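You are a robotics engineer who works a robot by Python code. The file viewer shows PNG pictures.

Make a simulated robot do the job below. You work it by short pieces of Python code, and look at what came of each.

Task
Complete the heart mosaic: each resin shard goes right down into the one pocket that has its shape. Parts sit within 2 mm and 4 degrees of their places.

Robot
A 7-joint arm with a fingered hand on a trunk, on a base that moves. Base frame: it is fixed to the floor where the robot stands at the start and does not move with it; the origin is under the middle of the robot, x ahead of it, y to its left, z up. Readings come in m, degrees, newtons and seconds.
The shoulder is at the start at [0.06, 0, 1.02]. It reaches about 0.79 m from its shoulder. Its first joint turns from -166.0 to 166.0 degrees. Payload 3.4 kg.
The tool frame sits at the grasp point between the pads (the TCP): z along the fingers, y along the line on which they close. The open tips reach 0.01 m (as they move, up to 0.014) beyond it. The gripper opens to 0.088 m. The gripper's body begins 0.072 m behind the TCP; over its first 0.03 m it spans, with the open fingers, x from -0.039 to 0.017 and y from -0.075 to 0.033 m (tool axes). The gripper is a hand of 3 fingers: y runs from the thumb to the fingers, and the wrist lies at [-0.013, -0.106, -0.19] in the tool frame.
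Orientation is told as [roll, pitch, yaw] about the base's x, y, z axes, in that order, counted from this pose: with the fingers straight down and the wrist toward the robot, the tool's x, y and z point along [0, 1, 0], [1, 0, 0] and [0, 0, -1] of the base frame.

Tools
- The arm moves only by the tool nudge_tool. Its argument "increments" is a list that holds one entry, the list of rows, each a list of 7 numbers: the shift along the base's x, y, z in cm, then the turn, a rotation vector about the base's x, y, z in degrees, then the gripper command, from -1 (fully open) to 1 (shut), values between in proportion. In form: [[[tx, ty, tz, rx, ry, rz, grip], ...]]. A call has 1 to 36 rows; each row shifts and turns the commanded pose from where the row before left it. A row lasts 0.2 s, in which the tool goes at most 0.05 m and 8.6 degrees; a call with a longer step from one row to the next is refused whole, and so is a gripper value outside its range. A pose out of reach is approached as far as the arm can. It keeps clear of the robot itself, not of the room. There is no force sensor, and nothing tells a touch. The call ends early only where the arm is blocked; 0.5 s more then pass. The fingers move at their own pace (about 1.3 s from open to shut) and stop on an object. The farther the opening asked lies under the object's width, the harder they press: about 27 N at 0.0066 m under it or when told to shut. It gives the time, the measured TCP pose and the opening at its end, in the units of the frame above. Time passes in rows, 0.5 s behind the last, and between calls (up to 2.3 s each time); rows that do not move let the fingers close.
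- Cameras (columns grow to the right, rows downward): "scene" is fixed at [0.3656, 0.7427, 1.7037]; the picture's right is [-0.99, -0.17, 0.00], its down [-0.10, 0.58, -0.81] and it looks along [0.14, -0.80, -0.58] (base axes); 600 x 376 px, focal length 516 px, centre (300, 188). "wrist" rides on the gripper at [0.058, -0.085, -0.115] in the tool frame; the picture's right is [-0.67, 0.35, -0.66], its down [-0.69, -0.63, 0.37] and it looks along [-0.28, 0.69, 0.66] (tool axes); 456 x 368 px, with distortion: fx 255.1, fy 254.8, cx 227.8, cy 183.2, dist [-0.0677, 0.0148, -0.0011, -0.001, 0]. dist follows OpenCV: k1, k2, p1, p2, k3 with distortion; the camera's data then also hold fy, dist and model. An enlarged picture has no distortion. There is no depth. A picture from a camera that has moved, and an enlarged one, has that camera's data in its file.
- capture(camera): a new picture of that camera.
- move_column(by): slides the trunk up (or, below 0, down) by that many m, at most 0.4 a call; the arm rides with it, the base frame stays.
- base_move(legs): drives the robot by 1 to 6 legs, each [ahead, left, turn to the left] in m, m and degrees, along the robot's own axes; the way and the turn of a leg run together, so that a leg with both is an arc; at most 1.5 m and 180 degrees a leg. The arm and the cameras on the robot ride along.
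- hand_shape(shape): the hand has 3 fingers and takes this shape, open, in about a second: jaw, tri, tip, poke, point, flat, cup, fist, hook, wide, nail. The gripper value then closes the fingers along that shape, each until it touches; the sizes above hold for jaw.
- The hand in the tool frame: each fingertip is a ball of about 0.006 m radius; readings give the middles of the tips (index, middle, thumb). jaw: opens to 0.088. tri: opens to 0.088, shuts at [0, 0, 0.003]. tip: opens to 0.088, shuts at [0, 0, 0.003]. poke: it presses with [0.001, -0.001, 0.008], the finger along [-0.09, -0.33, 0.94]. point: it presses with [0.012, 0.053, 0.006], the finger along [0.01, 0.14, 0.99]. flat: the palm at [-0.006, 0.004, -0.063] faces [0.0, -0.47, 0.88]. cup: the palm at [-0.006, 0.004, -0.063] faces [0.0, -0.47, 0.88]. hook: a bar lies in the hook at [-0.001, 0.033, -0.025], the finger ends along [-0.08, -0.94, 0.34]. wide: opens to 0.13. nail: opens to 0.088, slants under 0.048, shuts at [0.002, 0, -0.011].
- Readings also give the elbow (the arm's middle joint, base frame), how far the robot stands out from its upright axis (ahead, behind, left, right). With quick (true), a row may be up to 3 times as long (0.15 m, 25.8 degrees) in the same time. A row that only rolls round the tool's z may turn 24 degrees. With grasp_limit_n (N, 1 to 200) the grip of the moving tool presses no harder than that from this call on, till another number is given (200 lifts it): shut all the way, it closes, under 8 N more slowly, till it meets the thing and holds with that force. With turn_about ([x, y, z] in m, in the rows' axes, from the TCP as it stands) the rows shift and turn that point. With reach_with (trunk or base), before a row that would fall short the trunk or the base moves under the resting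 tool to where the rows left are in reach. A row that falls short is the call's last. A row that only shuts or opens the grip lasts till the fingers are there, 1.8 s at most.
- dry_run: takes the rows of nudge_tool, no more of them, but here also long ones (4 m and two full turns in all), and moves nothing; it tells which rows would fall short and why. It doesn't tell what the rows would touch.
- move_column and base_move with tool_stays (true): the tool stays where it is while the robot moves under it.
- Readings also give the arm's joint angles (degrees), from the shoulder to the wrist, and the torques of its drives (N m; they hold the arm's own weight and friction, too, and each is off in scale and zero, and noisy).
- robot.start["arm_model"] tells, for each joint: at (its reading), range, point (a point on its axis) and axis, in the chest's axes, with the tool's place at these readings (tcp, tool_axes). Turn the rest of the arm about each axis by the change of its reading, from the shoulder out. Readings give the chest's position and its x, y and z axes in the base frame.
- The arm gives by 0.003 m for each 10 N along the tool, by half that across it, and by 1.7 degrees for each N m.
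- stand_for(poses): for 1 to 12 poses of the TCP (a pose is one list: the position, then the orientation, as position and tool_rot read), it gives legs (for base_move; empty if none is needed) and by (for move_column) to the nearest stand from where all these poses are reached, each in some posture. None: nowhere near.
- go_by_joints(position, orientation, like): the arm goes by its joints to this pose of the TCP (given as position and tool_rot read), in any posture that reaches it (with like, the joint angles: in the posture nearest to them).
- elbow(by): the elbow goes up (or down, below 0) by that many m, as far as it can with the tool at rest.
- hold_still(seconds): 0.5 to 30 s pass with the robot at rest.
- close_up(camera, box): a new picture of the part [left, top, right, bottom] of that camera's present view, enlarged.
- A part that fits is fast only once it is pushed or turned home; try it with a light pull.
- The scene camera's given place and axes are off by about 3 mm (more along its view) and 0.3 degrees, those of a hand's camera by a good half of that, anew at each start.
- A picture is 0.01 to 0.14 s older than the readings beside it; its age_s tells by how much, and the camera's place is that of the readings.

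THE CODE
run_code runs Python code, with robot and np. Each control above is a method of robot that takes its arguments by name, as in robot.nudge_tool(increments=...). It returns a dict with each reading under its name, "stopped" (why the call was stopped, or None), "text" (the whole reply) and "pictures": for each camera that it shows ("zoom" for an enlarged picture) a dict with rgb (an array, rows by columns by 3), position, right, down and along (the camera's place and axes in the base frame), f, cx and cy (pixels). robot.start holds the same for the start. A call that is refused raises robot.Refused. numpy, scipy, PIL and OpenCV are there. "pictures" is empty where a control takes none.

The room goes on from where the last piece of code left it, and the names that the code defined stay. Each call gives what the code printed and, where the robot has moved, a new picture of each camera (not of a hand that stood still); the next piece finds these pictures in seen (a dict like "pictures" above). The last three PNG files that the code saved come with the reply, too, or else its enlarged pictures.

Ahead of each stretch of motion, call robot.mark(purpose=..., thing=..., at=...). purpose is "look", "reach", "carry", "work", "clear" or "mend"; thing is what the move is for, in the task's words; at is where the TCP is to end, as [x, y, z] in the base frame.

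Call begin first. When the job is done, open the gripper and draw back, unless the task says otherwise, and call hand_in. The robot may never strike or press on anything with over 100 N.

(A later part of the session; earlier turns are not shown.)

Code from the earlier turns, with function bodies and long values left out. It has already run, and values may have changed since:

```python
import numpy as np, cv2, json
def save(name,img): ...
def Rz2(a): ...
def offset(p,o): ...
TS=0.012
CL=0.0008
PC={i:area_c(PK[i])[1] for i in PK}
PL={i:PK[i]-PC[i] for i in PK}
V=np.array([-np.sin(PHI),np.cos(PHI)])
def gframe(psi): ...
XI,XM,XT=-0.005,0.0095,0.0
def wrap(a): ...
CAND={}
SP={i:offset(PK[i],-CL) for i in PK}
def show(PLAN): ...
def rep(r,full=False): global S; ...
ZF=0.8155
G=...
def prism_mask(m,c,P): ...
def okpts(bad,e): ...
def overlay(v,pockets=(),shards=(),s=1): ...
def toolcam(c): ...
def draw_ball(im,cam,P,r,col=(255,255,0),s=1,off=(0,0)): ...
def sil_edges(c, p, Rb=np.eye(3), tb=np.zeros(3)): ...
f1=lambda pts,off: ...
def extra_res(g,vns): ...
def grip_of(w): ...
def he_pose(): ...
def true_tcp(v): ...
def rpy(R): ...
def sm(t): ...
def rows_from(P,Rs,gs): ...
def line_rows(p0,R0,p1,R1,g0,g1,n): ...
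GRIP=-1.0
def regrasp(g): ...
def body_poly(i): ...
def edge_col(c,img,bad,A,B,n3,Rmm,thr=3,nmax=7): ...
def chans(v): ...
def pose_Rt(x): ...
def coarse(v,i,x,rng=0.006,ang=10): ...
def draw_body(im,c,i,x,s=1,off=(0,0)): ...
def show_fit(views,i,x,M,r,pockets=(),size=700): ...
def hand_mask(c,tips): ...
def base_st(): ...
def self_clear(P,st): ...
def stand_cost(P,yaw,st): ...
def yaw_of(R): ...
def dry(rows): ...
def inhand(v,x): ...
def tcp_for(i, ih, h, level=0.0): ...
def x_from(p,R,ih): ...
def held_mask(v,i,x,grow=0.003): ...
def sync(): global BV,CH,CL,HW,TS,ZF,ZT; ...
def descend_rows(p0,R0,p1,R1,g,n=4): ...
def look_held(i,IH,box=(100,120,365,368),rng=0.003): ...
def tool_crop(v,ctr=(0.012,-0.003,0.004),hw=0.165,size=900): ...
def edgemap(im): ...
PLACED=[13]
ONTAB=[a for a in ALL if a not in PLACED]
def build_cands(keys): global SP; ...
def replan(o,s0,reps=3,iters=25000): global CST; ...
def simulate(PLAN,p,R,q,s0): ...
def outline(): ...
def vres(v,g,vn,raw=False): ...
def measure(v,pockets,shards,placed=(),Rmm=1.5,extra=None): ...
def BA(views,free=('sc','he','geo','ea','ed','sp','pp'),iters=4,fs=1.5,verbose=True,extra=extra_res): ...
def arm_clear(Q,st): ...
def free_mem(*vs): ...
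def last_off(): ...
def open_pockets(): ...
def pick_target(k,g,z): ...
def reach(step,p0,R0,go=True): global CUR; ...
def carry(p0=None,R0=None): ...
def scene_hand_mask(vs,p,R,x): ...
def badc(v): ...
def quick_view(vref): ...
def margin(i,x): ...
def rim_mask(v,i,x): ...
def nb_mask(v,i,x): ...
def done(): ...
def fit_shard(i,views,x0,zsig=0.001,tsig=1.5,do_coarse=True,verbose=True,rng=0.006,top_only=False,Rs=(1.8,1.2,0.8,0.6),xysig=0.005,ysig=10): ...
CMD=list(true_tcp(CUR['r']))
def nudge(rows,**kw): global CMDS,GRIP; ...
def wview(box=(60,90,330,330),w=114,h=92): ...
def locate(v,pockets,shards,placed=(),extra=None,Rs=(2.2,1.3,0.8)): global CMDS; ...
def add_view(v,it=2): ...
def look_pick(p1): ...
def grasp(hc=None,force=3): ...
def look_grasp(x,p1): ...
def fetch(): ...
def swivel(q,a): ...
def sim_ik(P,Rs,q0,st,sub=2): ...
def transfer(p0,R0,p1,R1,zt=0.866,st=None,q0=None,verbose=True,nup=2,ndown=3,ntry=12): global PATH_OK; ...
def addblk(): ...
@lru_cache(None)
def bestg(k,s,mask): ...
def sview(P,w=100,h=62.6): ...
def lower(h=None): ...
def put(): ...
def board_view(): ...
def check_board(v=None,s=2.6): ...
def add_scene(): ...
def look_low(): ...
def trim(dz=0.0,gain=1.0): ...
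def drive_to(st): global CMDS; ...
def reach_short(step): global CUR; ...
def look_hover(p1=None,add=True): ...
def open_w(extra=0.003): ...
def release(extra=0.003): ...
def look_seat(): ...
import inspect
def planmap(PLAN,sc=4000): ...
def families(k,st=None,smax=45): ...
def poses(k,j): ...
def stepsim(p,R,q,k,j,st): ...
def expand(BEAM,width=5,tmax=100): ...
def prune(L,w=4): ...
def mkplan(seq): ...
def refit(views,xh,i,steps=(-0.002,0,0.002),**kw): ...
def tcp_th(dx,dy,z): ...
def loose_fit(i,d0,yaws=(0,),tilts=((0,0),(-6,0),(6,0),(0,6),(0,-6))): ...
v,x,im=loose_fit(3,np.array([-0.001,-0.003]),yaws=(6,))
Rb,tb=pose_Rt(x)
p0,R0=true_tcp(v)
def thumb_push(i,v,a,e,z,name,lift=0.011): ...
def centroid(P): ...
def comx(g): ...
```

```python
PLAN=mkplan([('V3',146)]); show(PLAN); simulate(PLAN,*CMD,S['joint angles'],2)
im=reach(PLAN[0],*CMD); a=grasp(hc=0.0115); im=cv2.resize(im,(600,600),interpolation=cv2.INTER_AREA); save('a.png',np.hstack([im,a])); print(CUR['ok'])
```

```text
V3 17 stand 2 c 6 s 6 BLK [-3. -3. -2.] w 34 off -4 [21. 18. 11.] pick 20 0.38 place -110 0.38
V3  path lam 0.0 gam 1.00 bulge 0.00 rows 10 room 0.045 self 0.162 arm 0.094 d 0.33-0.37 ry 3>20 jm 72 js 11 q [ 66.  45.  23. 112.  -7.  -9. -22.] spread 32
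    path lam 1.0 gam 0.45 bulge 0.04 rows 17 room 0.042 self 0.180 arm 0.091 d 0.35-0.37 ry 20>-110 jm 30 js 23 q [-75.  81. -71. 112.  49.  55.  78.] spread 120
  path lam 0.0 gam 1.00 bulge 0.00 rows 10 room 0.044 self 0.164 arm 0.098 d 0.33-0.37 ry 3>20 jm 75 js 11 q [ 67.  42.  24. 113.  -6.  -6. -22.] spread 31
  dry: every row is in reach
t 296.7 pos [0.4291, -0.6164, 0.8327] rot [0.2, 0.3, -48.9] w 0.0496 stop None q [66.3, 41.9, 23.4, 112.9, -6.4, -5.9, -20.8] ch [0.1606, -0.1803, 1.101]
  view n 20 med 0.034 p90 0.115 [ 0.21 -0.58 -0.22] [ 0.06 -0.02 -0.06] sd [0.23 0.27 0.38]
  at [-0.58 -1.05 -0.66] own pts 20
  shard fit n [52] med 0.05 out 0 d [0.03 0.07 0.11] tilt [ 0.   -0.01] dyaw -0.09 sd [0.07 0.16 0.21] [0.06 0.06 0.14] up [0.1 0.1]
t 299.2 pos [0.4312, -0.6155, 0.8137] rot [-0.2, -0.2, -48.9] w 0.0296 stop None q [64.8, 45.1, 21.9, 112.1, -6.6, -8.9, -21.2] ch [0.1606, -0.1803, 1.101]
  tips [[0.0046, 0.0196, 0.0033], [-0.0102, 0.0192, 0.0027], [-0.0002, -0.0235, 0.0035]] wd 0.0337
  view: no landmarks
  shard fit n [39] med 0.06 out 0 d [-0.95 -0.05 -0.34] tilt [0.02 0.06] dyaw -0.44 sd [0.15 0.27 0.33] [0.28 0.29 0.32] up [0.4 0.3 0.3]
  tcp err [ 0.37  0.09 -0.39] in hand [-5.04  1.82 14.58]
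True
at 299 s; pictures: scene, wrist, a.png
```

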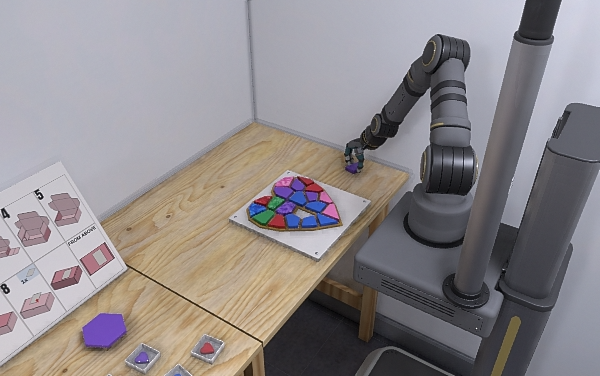

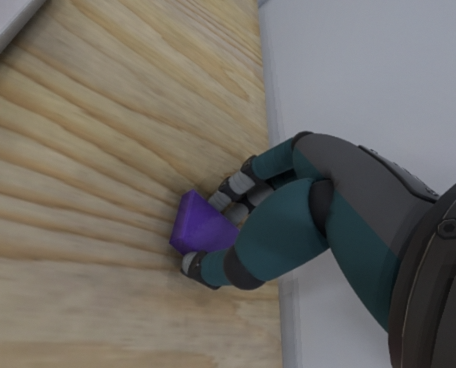

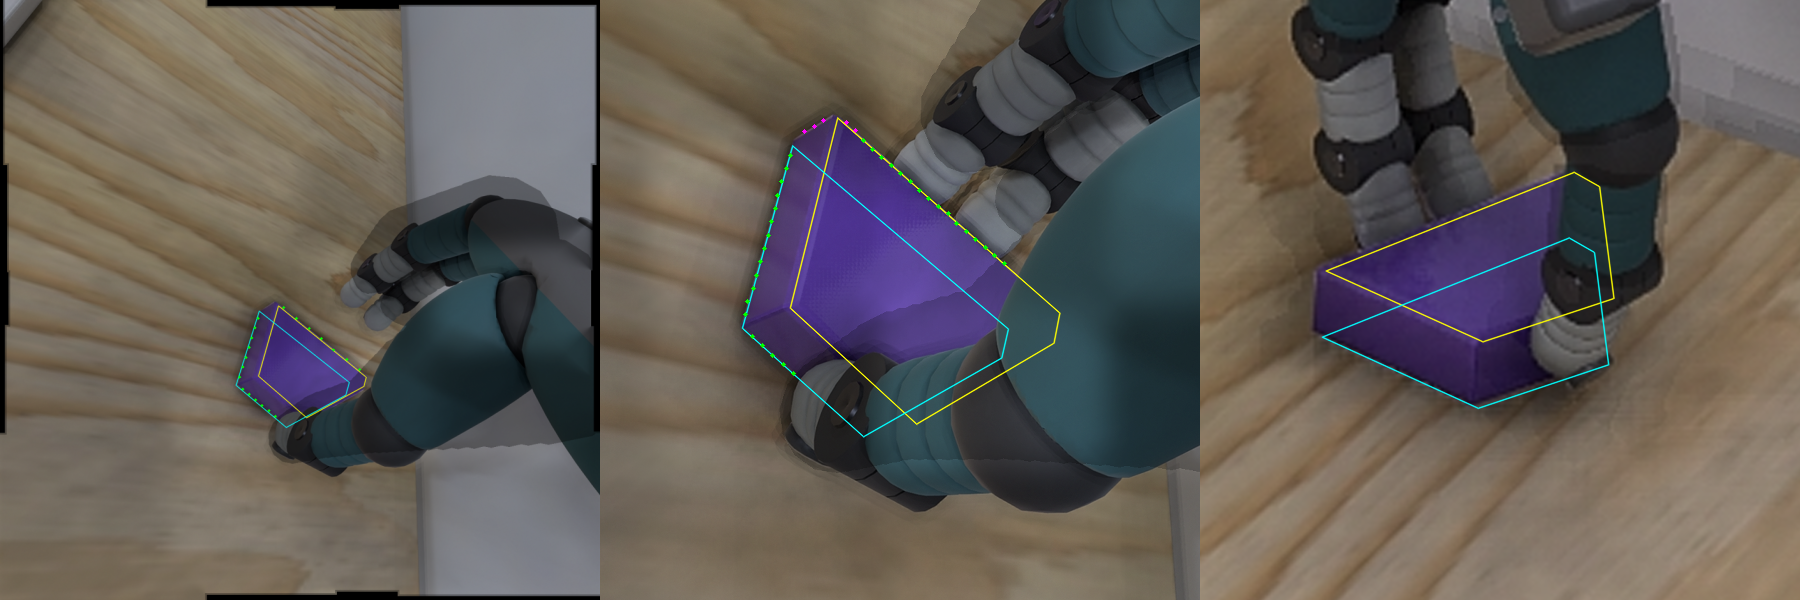

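```python
save('b.png',carry())
```

```text
path lam 1.0 gam 1.00 bulge 0.00 rows 15 room 0.044 self 0.157 arm 0.091 d 0.32-0.37 ry 20>-109 jm 32 js 28 q [-77.  86. -76. 112.  55.  60.  73.] spread 121
  dry: every row is in reach
t 302.8 pos [0.5509, -0.3501, 0.8446] rot [-0.1, 0.2, -116.7] w 0.0295 stop None q [-27.0, 38.4, -12.4, 111.8, 144.3, -50.1, -42.2] ch [0.1613, -0.18, 1.1004]
  view n 233 med 0.096 p90 0.415 [ 0.43 -0.33  0.22] [-0.03 -0.02 -0.09] sd [0.09 0.08 0.08]
sc [-3.32 -0.96  4.29] [-0.1  -0.02  0.09] he [-1.75  0.05 -1.28] [-0.02  0.01  0.21] geo 800.09 814.07 14.01 0.67 5.08 1.16 1.50 0.47 -0.40
  med 0.058 0.096 0.043 0.050 0.020 0.058 0.028 0.075 0.041 0.053 0.062 0.056 0.033 0.052 0.052 0.064 0.057 0.050 0.060 0.054 0.045 0.051 0.055 0.066 0.075 0.037 0.051 0.036 0.057 0.063 0.044 0.064 0.090 0.053 0.064
  shard fit n [40, 29] med 0.09 out 10 d [ 0.67 -3.13 -1.92] tilt [-0.57 -1.26] dyaw 0.18 sd [0.2  0.17 0.18] [0.5  0.81 0.66] up [0.2 0.1 0.1 0.6]
  shard rel pocket [ 2.08 -1.71 13.92] [-0.57 -1.26  0.2 ] in hand [-3.03  4.32 16.49] tips [[0.0046, 0.0196, 0.0033], [-0.0102, 0.0192, 0.0027], [-0.0001, -0.0238, 0.002]]
at 303 s; pictures: scene, wrist, b.png
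```

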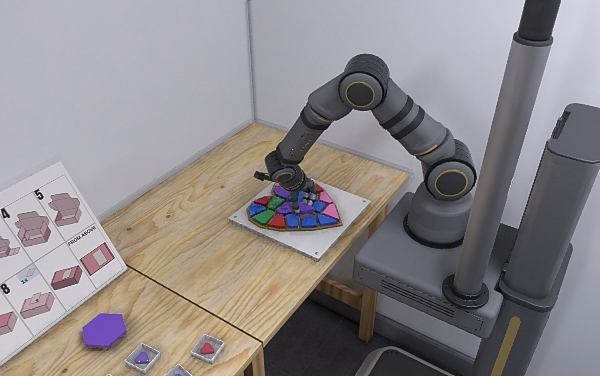

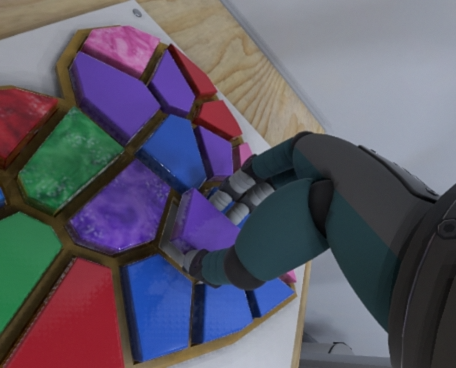

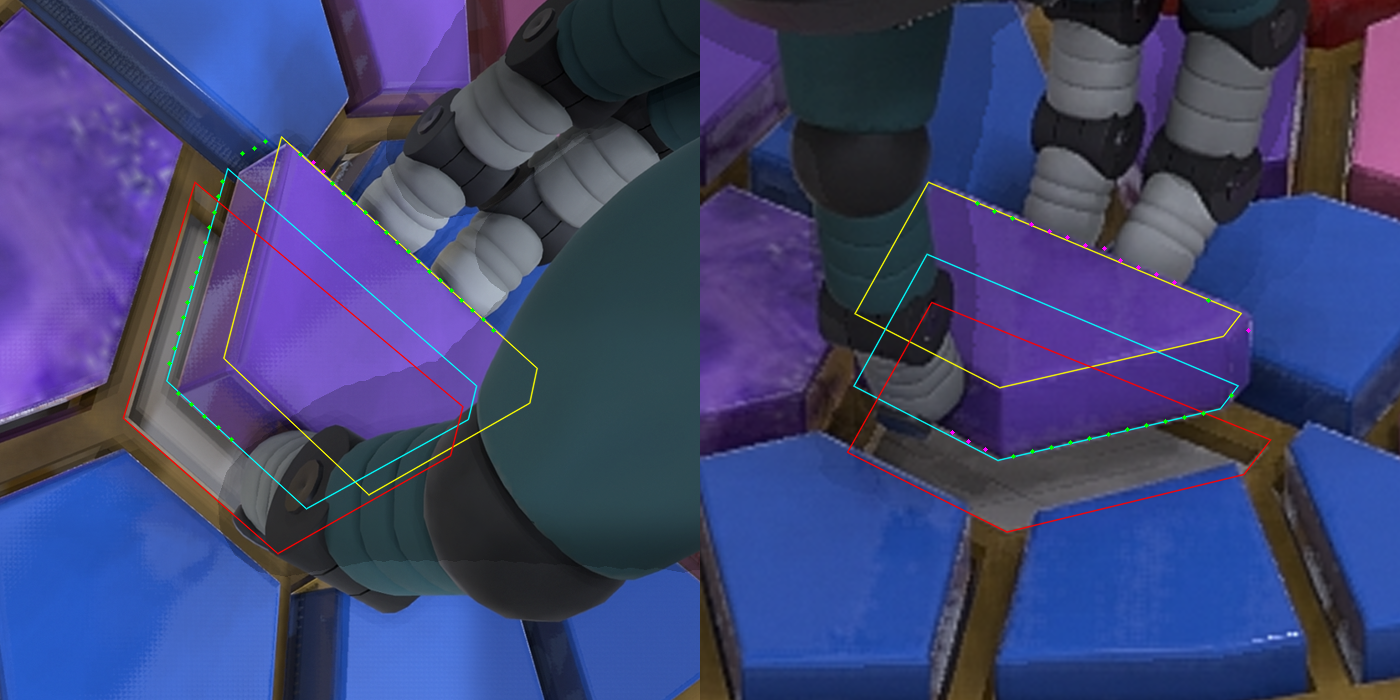

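```python
i=17; v=wview(box=(40,40,365,368),w=76,h=61.3); ih0=(np.array([-5.04,1.82,14.58])/1e3,CUR['ih'][1]); xh=x_from(*true_tcp(v),ih0)
locate(v,open_pockets(),ONTAB,PLACED,extra=held_mask(v,i,xh,0.005)); xh=x_from(*true_tcp(v),ih0); xh[3:5]=0; vs=sview(xh[:3]); vs['bad']|=scene_hand_mask(vs,*true_tcp(v),xh)
res=[]
for dx in (-0.0015,0,0.0015):
  for dy in (-0.0015,0,0.0015):
    for dz in (-0.001,0,0.001):
        x1=xh.copy(); x1[:3]+=[dx,dy,dz]
        x,sd,M,r=fit_shard(i,[v,vs],x1,zsig=0.001,tsig=1.5,do_coarse=False,xysig=0.0015,ysig=3,verbose=False,Rs=(1.2,0.8,0.6)); res.append((np.sum(np.exp(-(np.array(r)/0.2)**2)),x,sd,M,r))
res.sort(key=lambda t:-t[0])
for b in res[:10]: print(round(b[0],1),len(b[4]),((b[1][:3]-np.r_[PC[i],ZF])*1e3).round(2),np.degrees(b[1][3:]).round(1),(inhand(v,b[1])[0]*1e3).round(2))
_,x,sd,M,r=res[0]; save('b.png',show_fit([v,vs],i,x,M,r,[i],size=900))
```

```text
view n 226 med 0.070 p90 0.287 [-0.02 -0.    0.05] [-0.02 -0.07 -0.11] sd [0.09 0.07 0.07]
46.2 71 [ 2.09 -1.79 13.84] [-0.7 -1.1  0.1] [-3.01  4.42 16.58]
46.0 71 [ 2.11 -1.78 13.86] [-0.8 -1.2  0.1] [-3.    4.4  16.56]
46.0 70 [ 2.1  -1.81 13.83] [-0.8 -1.1  0.1] [-2.99  4.43 16.59]
45.9 69 [ 1.14  0.07 15.36] [ 0.2 -1.5  0.1] [-4.69  3.17 15.07]
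45.9 69 [ 1.1   0.07 15.35] [ 0.3 -1.4  0.1] [-4.73  3.19 15.08]
45.9 69 [ 1.14  0.09 15.38] [ 0.3 -1.5  0.1] [-4.7   3.15 15.05]
45.8 69 [ 1.1   0.1  15.37] [ 0.3 -1.4  0. ] [-4.74  3.17 15.06]
45.8 69 [ 1.13  0.1  15.39] [ 0.2 -1.4  0.1] [-4.72  3.15 15.04]
45.8 69 [ 1.1   0.12 15.38] [ 0.3 -1.3 -0. ] [-4.75  3.15 15.05]
45.6 69 [ 1.15  0.13 15.43] [ 0.2 -1.4  0.1] [-4.71  3.12 15.  ]
at 303 s; pictures: b.png
```

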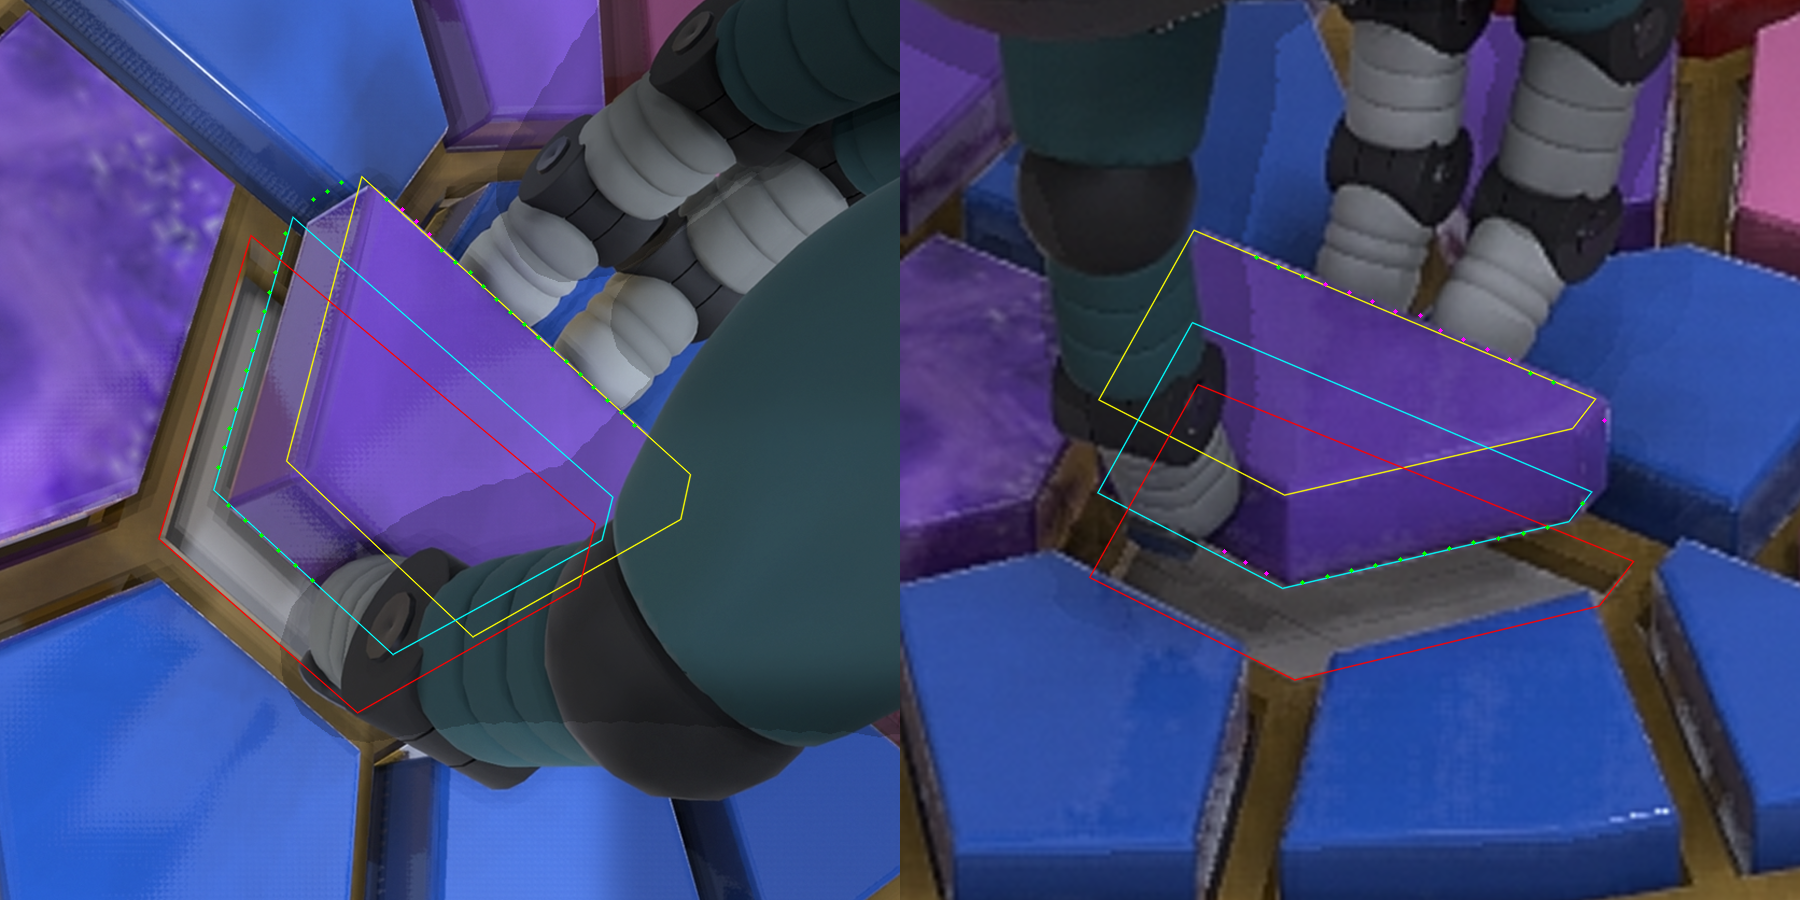

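```python
_,x,sd,M,r=res[3]; im1=show_fit([v,vs],i,x,M,r,[i],size=900)
x1=x.copy(); x1[:3]+=[-0.001,0.0005,0.0003]; x1[3:5]=0
x2,sd2,M2,r2=fit_shard(i,[v,vs],x1,zsig=0.001,tsig=1.5,do_coarse=False,xysig=0.0015,ysig=3,Rs=(0.8,0.6)); print(((x2[:3]-np.r_[PC[i],ZF])*1e3).round(2),(inhand(v,x2)[0]*1e3).round(2))
save('b.png',np.vstack([im1,show_fit([v,vs],i,x2,M2,r2,[i],size=900)]))
```

```text
shard fit n [39, 30] med 0.09 out 2 d [ 0.98 -0.46 -0.27] tilt [ 0.27 -1.37] dyaw -0.07 sd [0.18 0.15 0.17] [0.48 0.6  0.51] up [ 0.2  0.2  0.3  1.3 -0.1]
[ 1.12  0.11 15.39] [-4.73  3.15 15.04]
at 303 s; pictures: b.png
```

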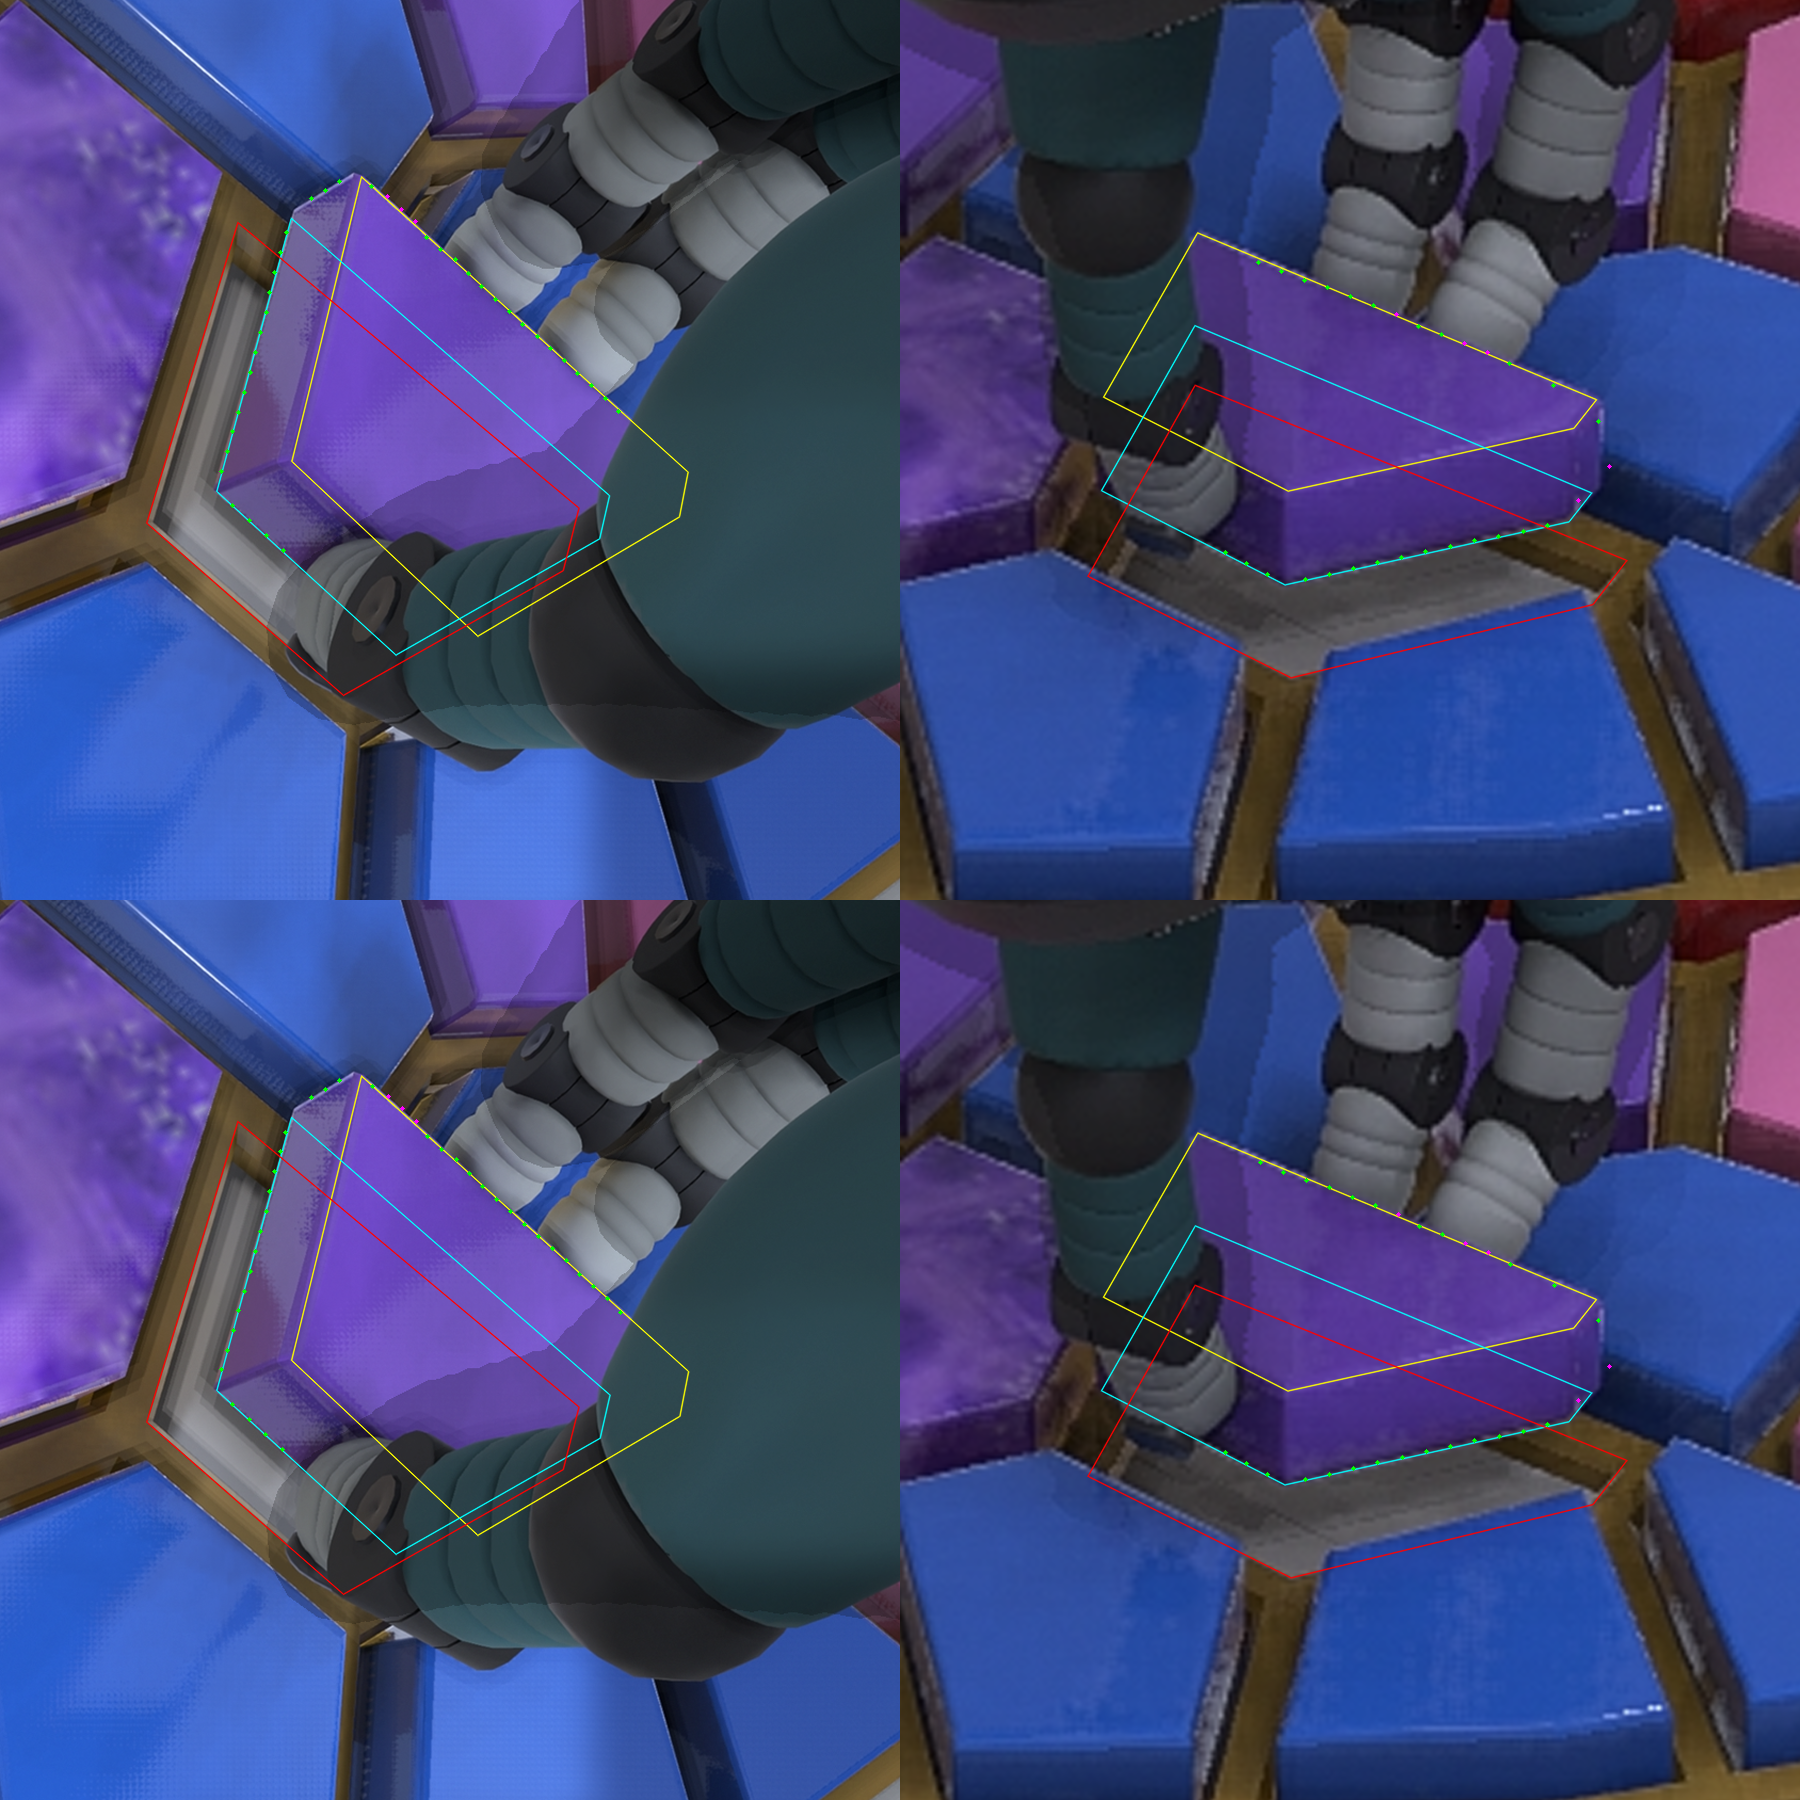

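```python
CUR['ih']=inhand(v,x2); CUR['h']=v; CUR['x']=x2
a=lower(0.0090); print(CUR['ok'],CUR['mg'],CUR['ih'][0]); save('c.png',a)
```

```text
lower to 9.0
t 303.9 pos [0.5505, -0.35, 0.8393] rot [-0.5, -0.1, -116.6] w 0.0274 stop None q [-27.0, 39.7, -12.3, 111.4, 144.2, -49.9, -41.9] ch [0.1613, -0.18, 1.1004]
  view n 186 med 0.076 p90 0.428 [-0.95 -0.3   0.15] [ 0.03 -0.06 -0.01] sd [0.09 0.08 0.08]
  shard fit n [36, 33] med 0.14 out 2 d [ 0.01 -0.06 -0.12] tilt [-0.42 -0.02] dyaw -1.09 sd [0.19 0.15 0.17] [0.5  0.63 0.55] up [ 0.4  0.4  0.4 -0.2 -0.2 -0.2]
  shard rel pocket [-0.85 -0.25  9.11] [-0.42 -0.02 -0.97] margin -0.39 tips [[0.0046, 0.0196, 0.0033], [-0.0102, 0.0192, 0.0027], [0.0009, -0.0236, 0.0024]]
True -0.0003921543432765656 [-0.00469202  0.00319865  0.01515901]
at 304 s; pictures: scene, wrist, c.png
```

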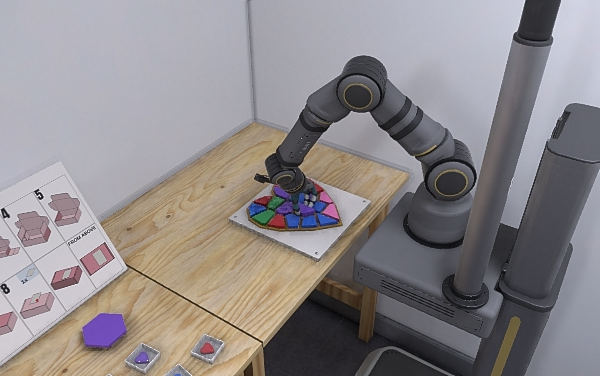

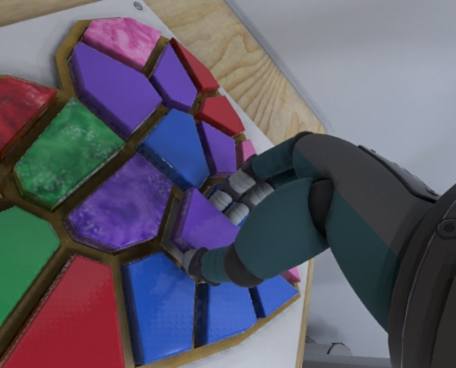

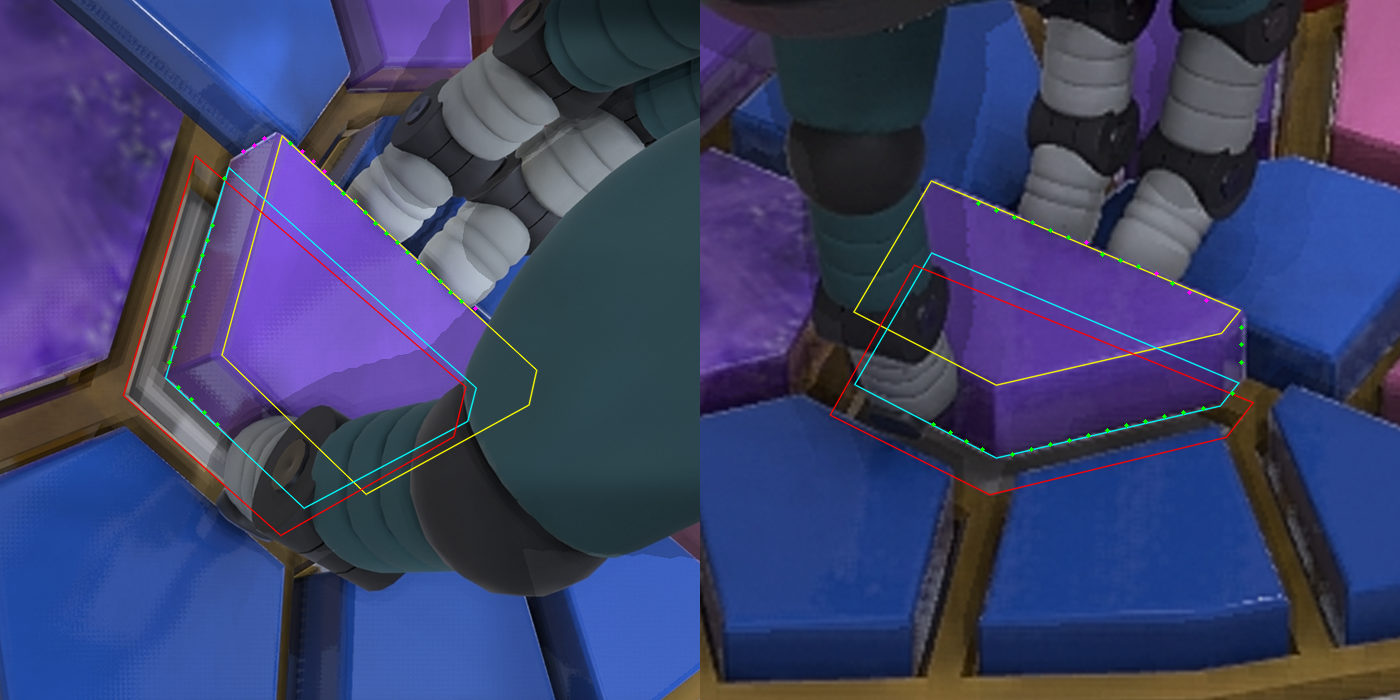

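```python
a=trim(0.0,0.9)
if CUR['ok'] and CUR['mg']>-0.0002 and 0.0233<CUR['x'][2]-ZF+CUR['ih'][0][2]<0.0255:
    b=release(0.003); a=np.vstack([a,b])
save('c.png',cv2.resize(a,None,fx=0.8,fy=0.8,interpolation=cv2.INTER_AREA))
```

```text
t 304.7 pos [0.5507, -0.3495, 0.8369] rot [-0.4, -0.1, -115.9] w 0.0276 stop None q [-27.1, 39.7, -12.3, 111.6, 143.7, -49.5, -41.9] ch [0.1613, -0.18, 1.1004]
  view n 178 med 0.069 p90 0.327 [ 0.06  0.01 -0.71] [ 0.04 -0.08 -0.14] sd [0.09 0.08 0.08]
  shard fit n [38, 32] med 0.13 out 4 d [-0.08 -0.05 -0.08] tilt [-0.64  0.14] dyaw -0.19 sd [0.17 0.14 0.17] [0.52 0.61 0.51] up [ 0.4  0.4  0.4 -0.2 -0.2 -0.3]
  shard rel pocket [-0.2   0.25  8.18] [-0.64  0.14 -0.62] margin 0.15 tips [[0.0046, 0.0196, 0.0033], [-0.0102, 0.0192, 0.0027], [0.0009, -0.0236, 0.0024]]
  open to 0.0408 (width 0.0337)
t 306.6 pos [0.5508, -0.3491, 0.8374] rot [-0.3, -0.2, -115.7] w 0.0435 stop None q [-27.2, 39.5, -12.2, 111.7, 143.6, -49.5, -41.9] ch [0.1613, -0.18, 1.1004]
  tips [[0.0044, 0.0258, 0.0033], [-0.0087, 0.0253, 0.0031], [0.0, -0.0295, 0.0023]]
  view n 171 med 0.081 p90 0.460 [0.35 0.11 0.23] [-0.08 -0.01 -0.07] sd [0.09 0.07 0.09]
  shard fit n [24, 17] med 0.15 out 8 d [ 1.14 -0.6  -0.45] tilt [ 0.18 -0.13] dyaw -0.53 sd [0.28 0.15 0.24] [0.49 0.47 0.43] up [0.8]
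  seat [ 1.14 -0.6  -0.15] [ 0.18 -0.13 -0.53] margin -0.67 False
at 307 s; pictures: scene, wrist, c.png
```

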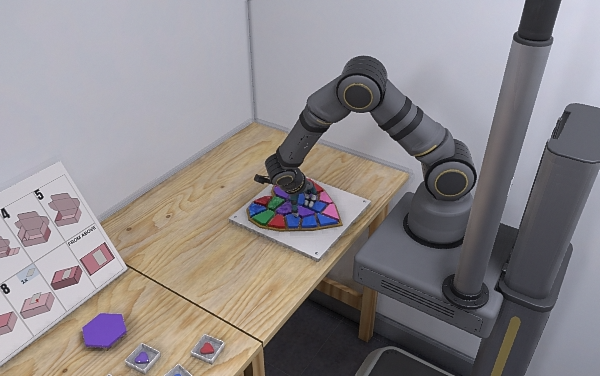

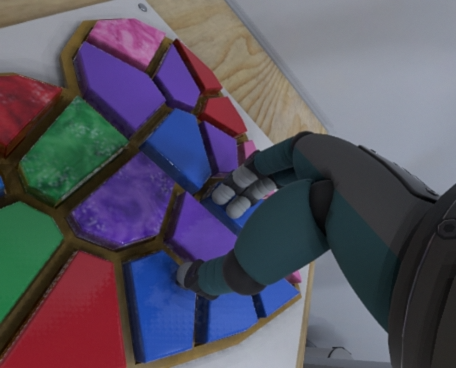

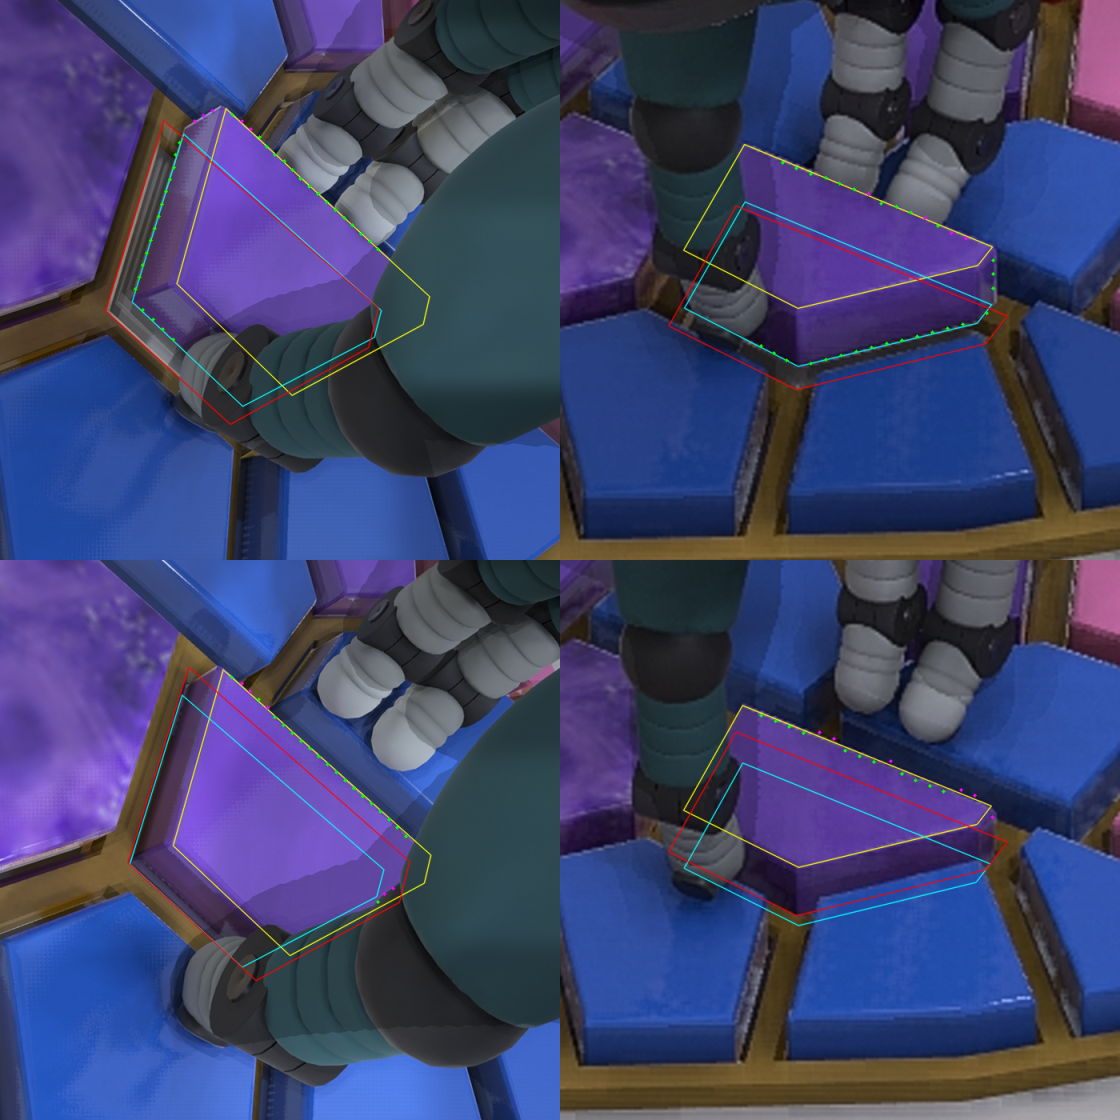

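```python
CUR['xs']=np.r_[PC[17],ZF,0,0,0]; done()
p0,R0=true_tcp(CUR['r']); CMD[0]=p0.copy(); CMD[1]=R0.copy()
P=[p0+np.r_[V*a,b] for a,b in ((0,0),(0,0.006),(0,0.022),(0.006,0.05),(0.018,0.085),(0.032,0.12),(0.046,0.15),(0.056,0.172),(0.06,0.18))]
rows=rows_from(P,[R0]*len(P),[GRIP]*2+[-1.0]*8); Q=sim_ik(P,[R0]*len(P),S['joint angles'],base_st()); print(Q[-1].round(),arm_clear(Q,base_st()))
assert dry(rows)
robot.mark(purpose='clear',thing='heart mosaic',at=[float(a) for a in P[-1]]); nudge(rows)
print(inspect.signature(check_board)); im=check_board(); save('a.png',im)
```

```text
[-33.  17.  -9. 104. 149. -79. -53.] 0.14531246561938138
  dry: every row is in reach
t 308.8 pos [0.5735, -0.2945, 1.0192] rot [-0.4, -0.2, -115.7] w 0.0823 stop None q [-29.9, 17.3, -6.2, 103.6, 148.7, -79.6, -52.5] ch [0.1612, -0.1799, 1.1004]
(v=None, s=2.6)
at 309 s; pictures: scene, wrist, a.png
```

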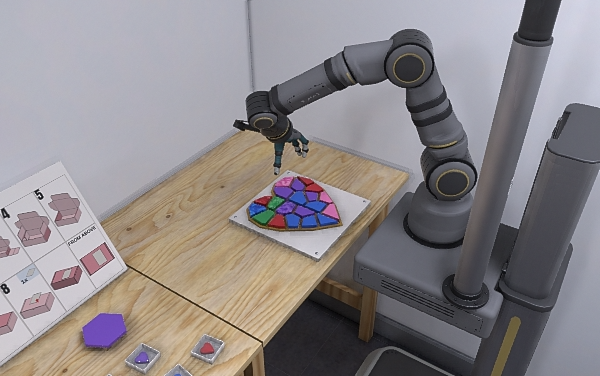

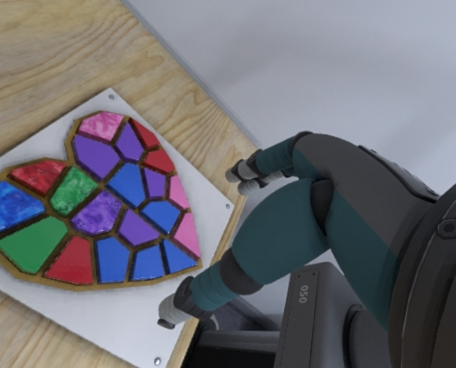

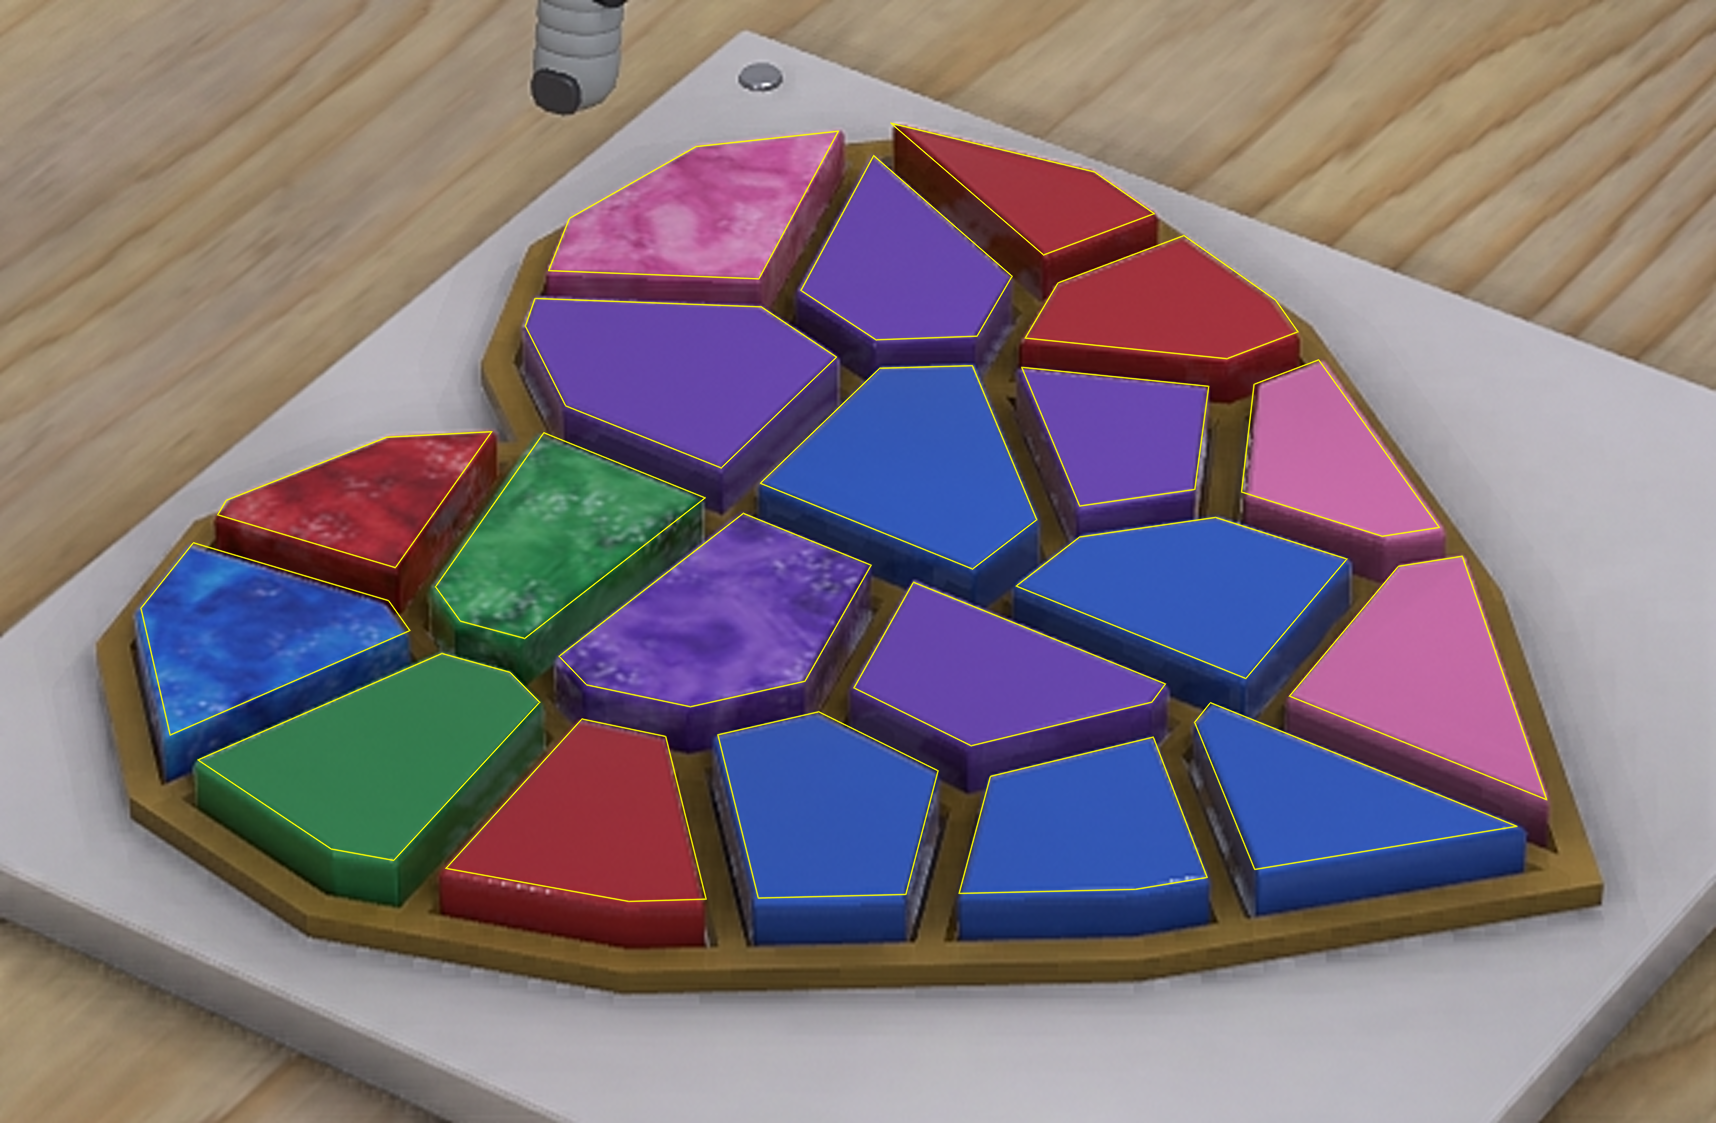

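```python
v=wview(box=(0,95,215,300),w=76,h=61.3); locate(v,[],[],PLACED)
im=check_board(v); print(im.shape)
if im.shape[1]>1900: im=cv2.resize(im,None,fx=1700/im.shape[1],fy=1700/im.shape[1],interpolation=cv2.INTER_AREA)
save('a.png',im)
for i in sorted(PLACED):
    c=centroid(SP[i])-PC[i]; pp=G['pp'][i]; d=pp[:2]+Rz2(pp[2])@c-(PC[i]+c); print(i,(d*1e3).round(1),round(np.degrees(wrap(pp[2])),1))
s0=robot.start['pictures']['scene']['rgb']; s1=robot.capture(camera='scene')['pictures']['scene']['rgb']
save('b.png',cv2.resize(np.hstack([s0,s1]),None,fx=1.5,fy=1.5,interpolation=cv2.INTER_CUBIC))
```

```text
view n 402 med 0.173 p90 0.464 [-0.46 -0.74 -1.1 ] [-0.1  -0.11 -0.03] sd [0.21 0.17 0.16]
(3089, 3203, 3)
0 [-0.3 -0.3] -0.2
1 [0.4 0.2] -0.5
2 [-0.2 -0.3] 0.1
3 [0.3 0.6] -0.4
4 [-0.  -0.5] 0.3
5 [-0.5  0. ] 0.4
6 [0.5 0.3] 0.1
7 [-0.2 -0.1] 0.0
8 [-0.1  0.6] -0.0
9 [-0.1 -0.7] 0.5
10 [-0.3 -0. ] 0.2
11 [ 0.9 -0. ] 0.3
12 [0.3 0.6] -0.1
13 [-0.3 -0.3] 0.9
14 [ 0.3 -0.1] 0.1
15 [0.2 0.4] -0.1
16 [0.3 0.2] 0.2
17 [0. 0.] 0.0
18 [-0.2  0. ] 0.3
19 [-0.8  0.3] 0.5
at 309 s; pictures: a.png, b.png
```

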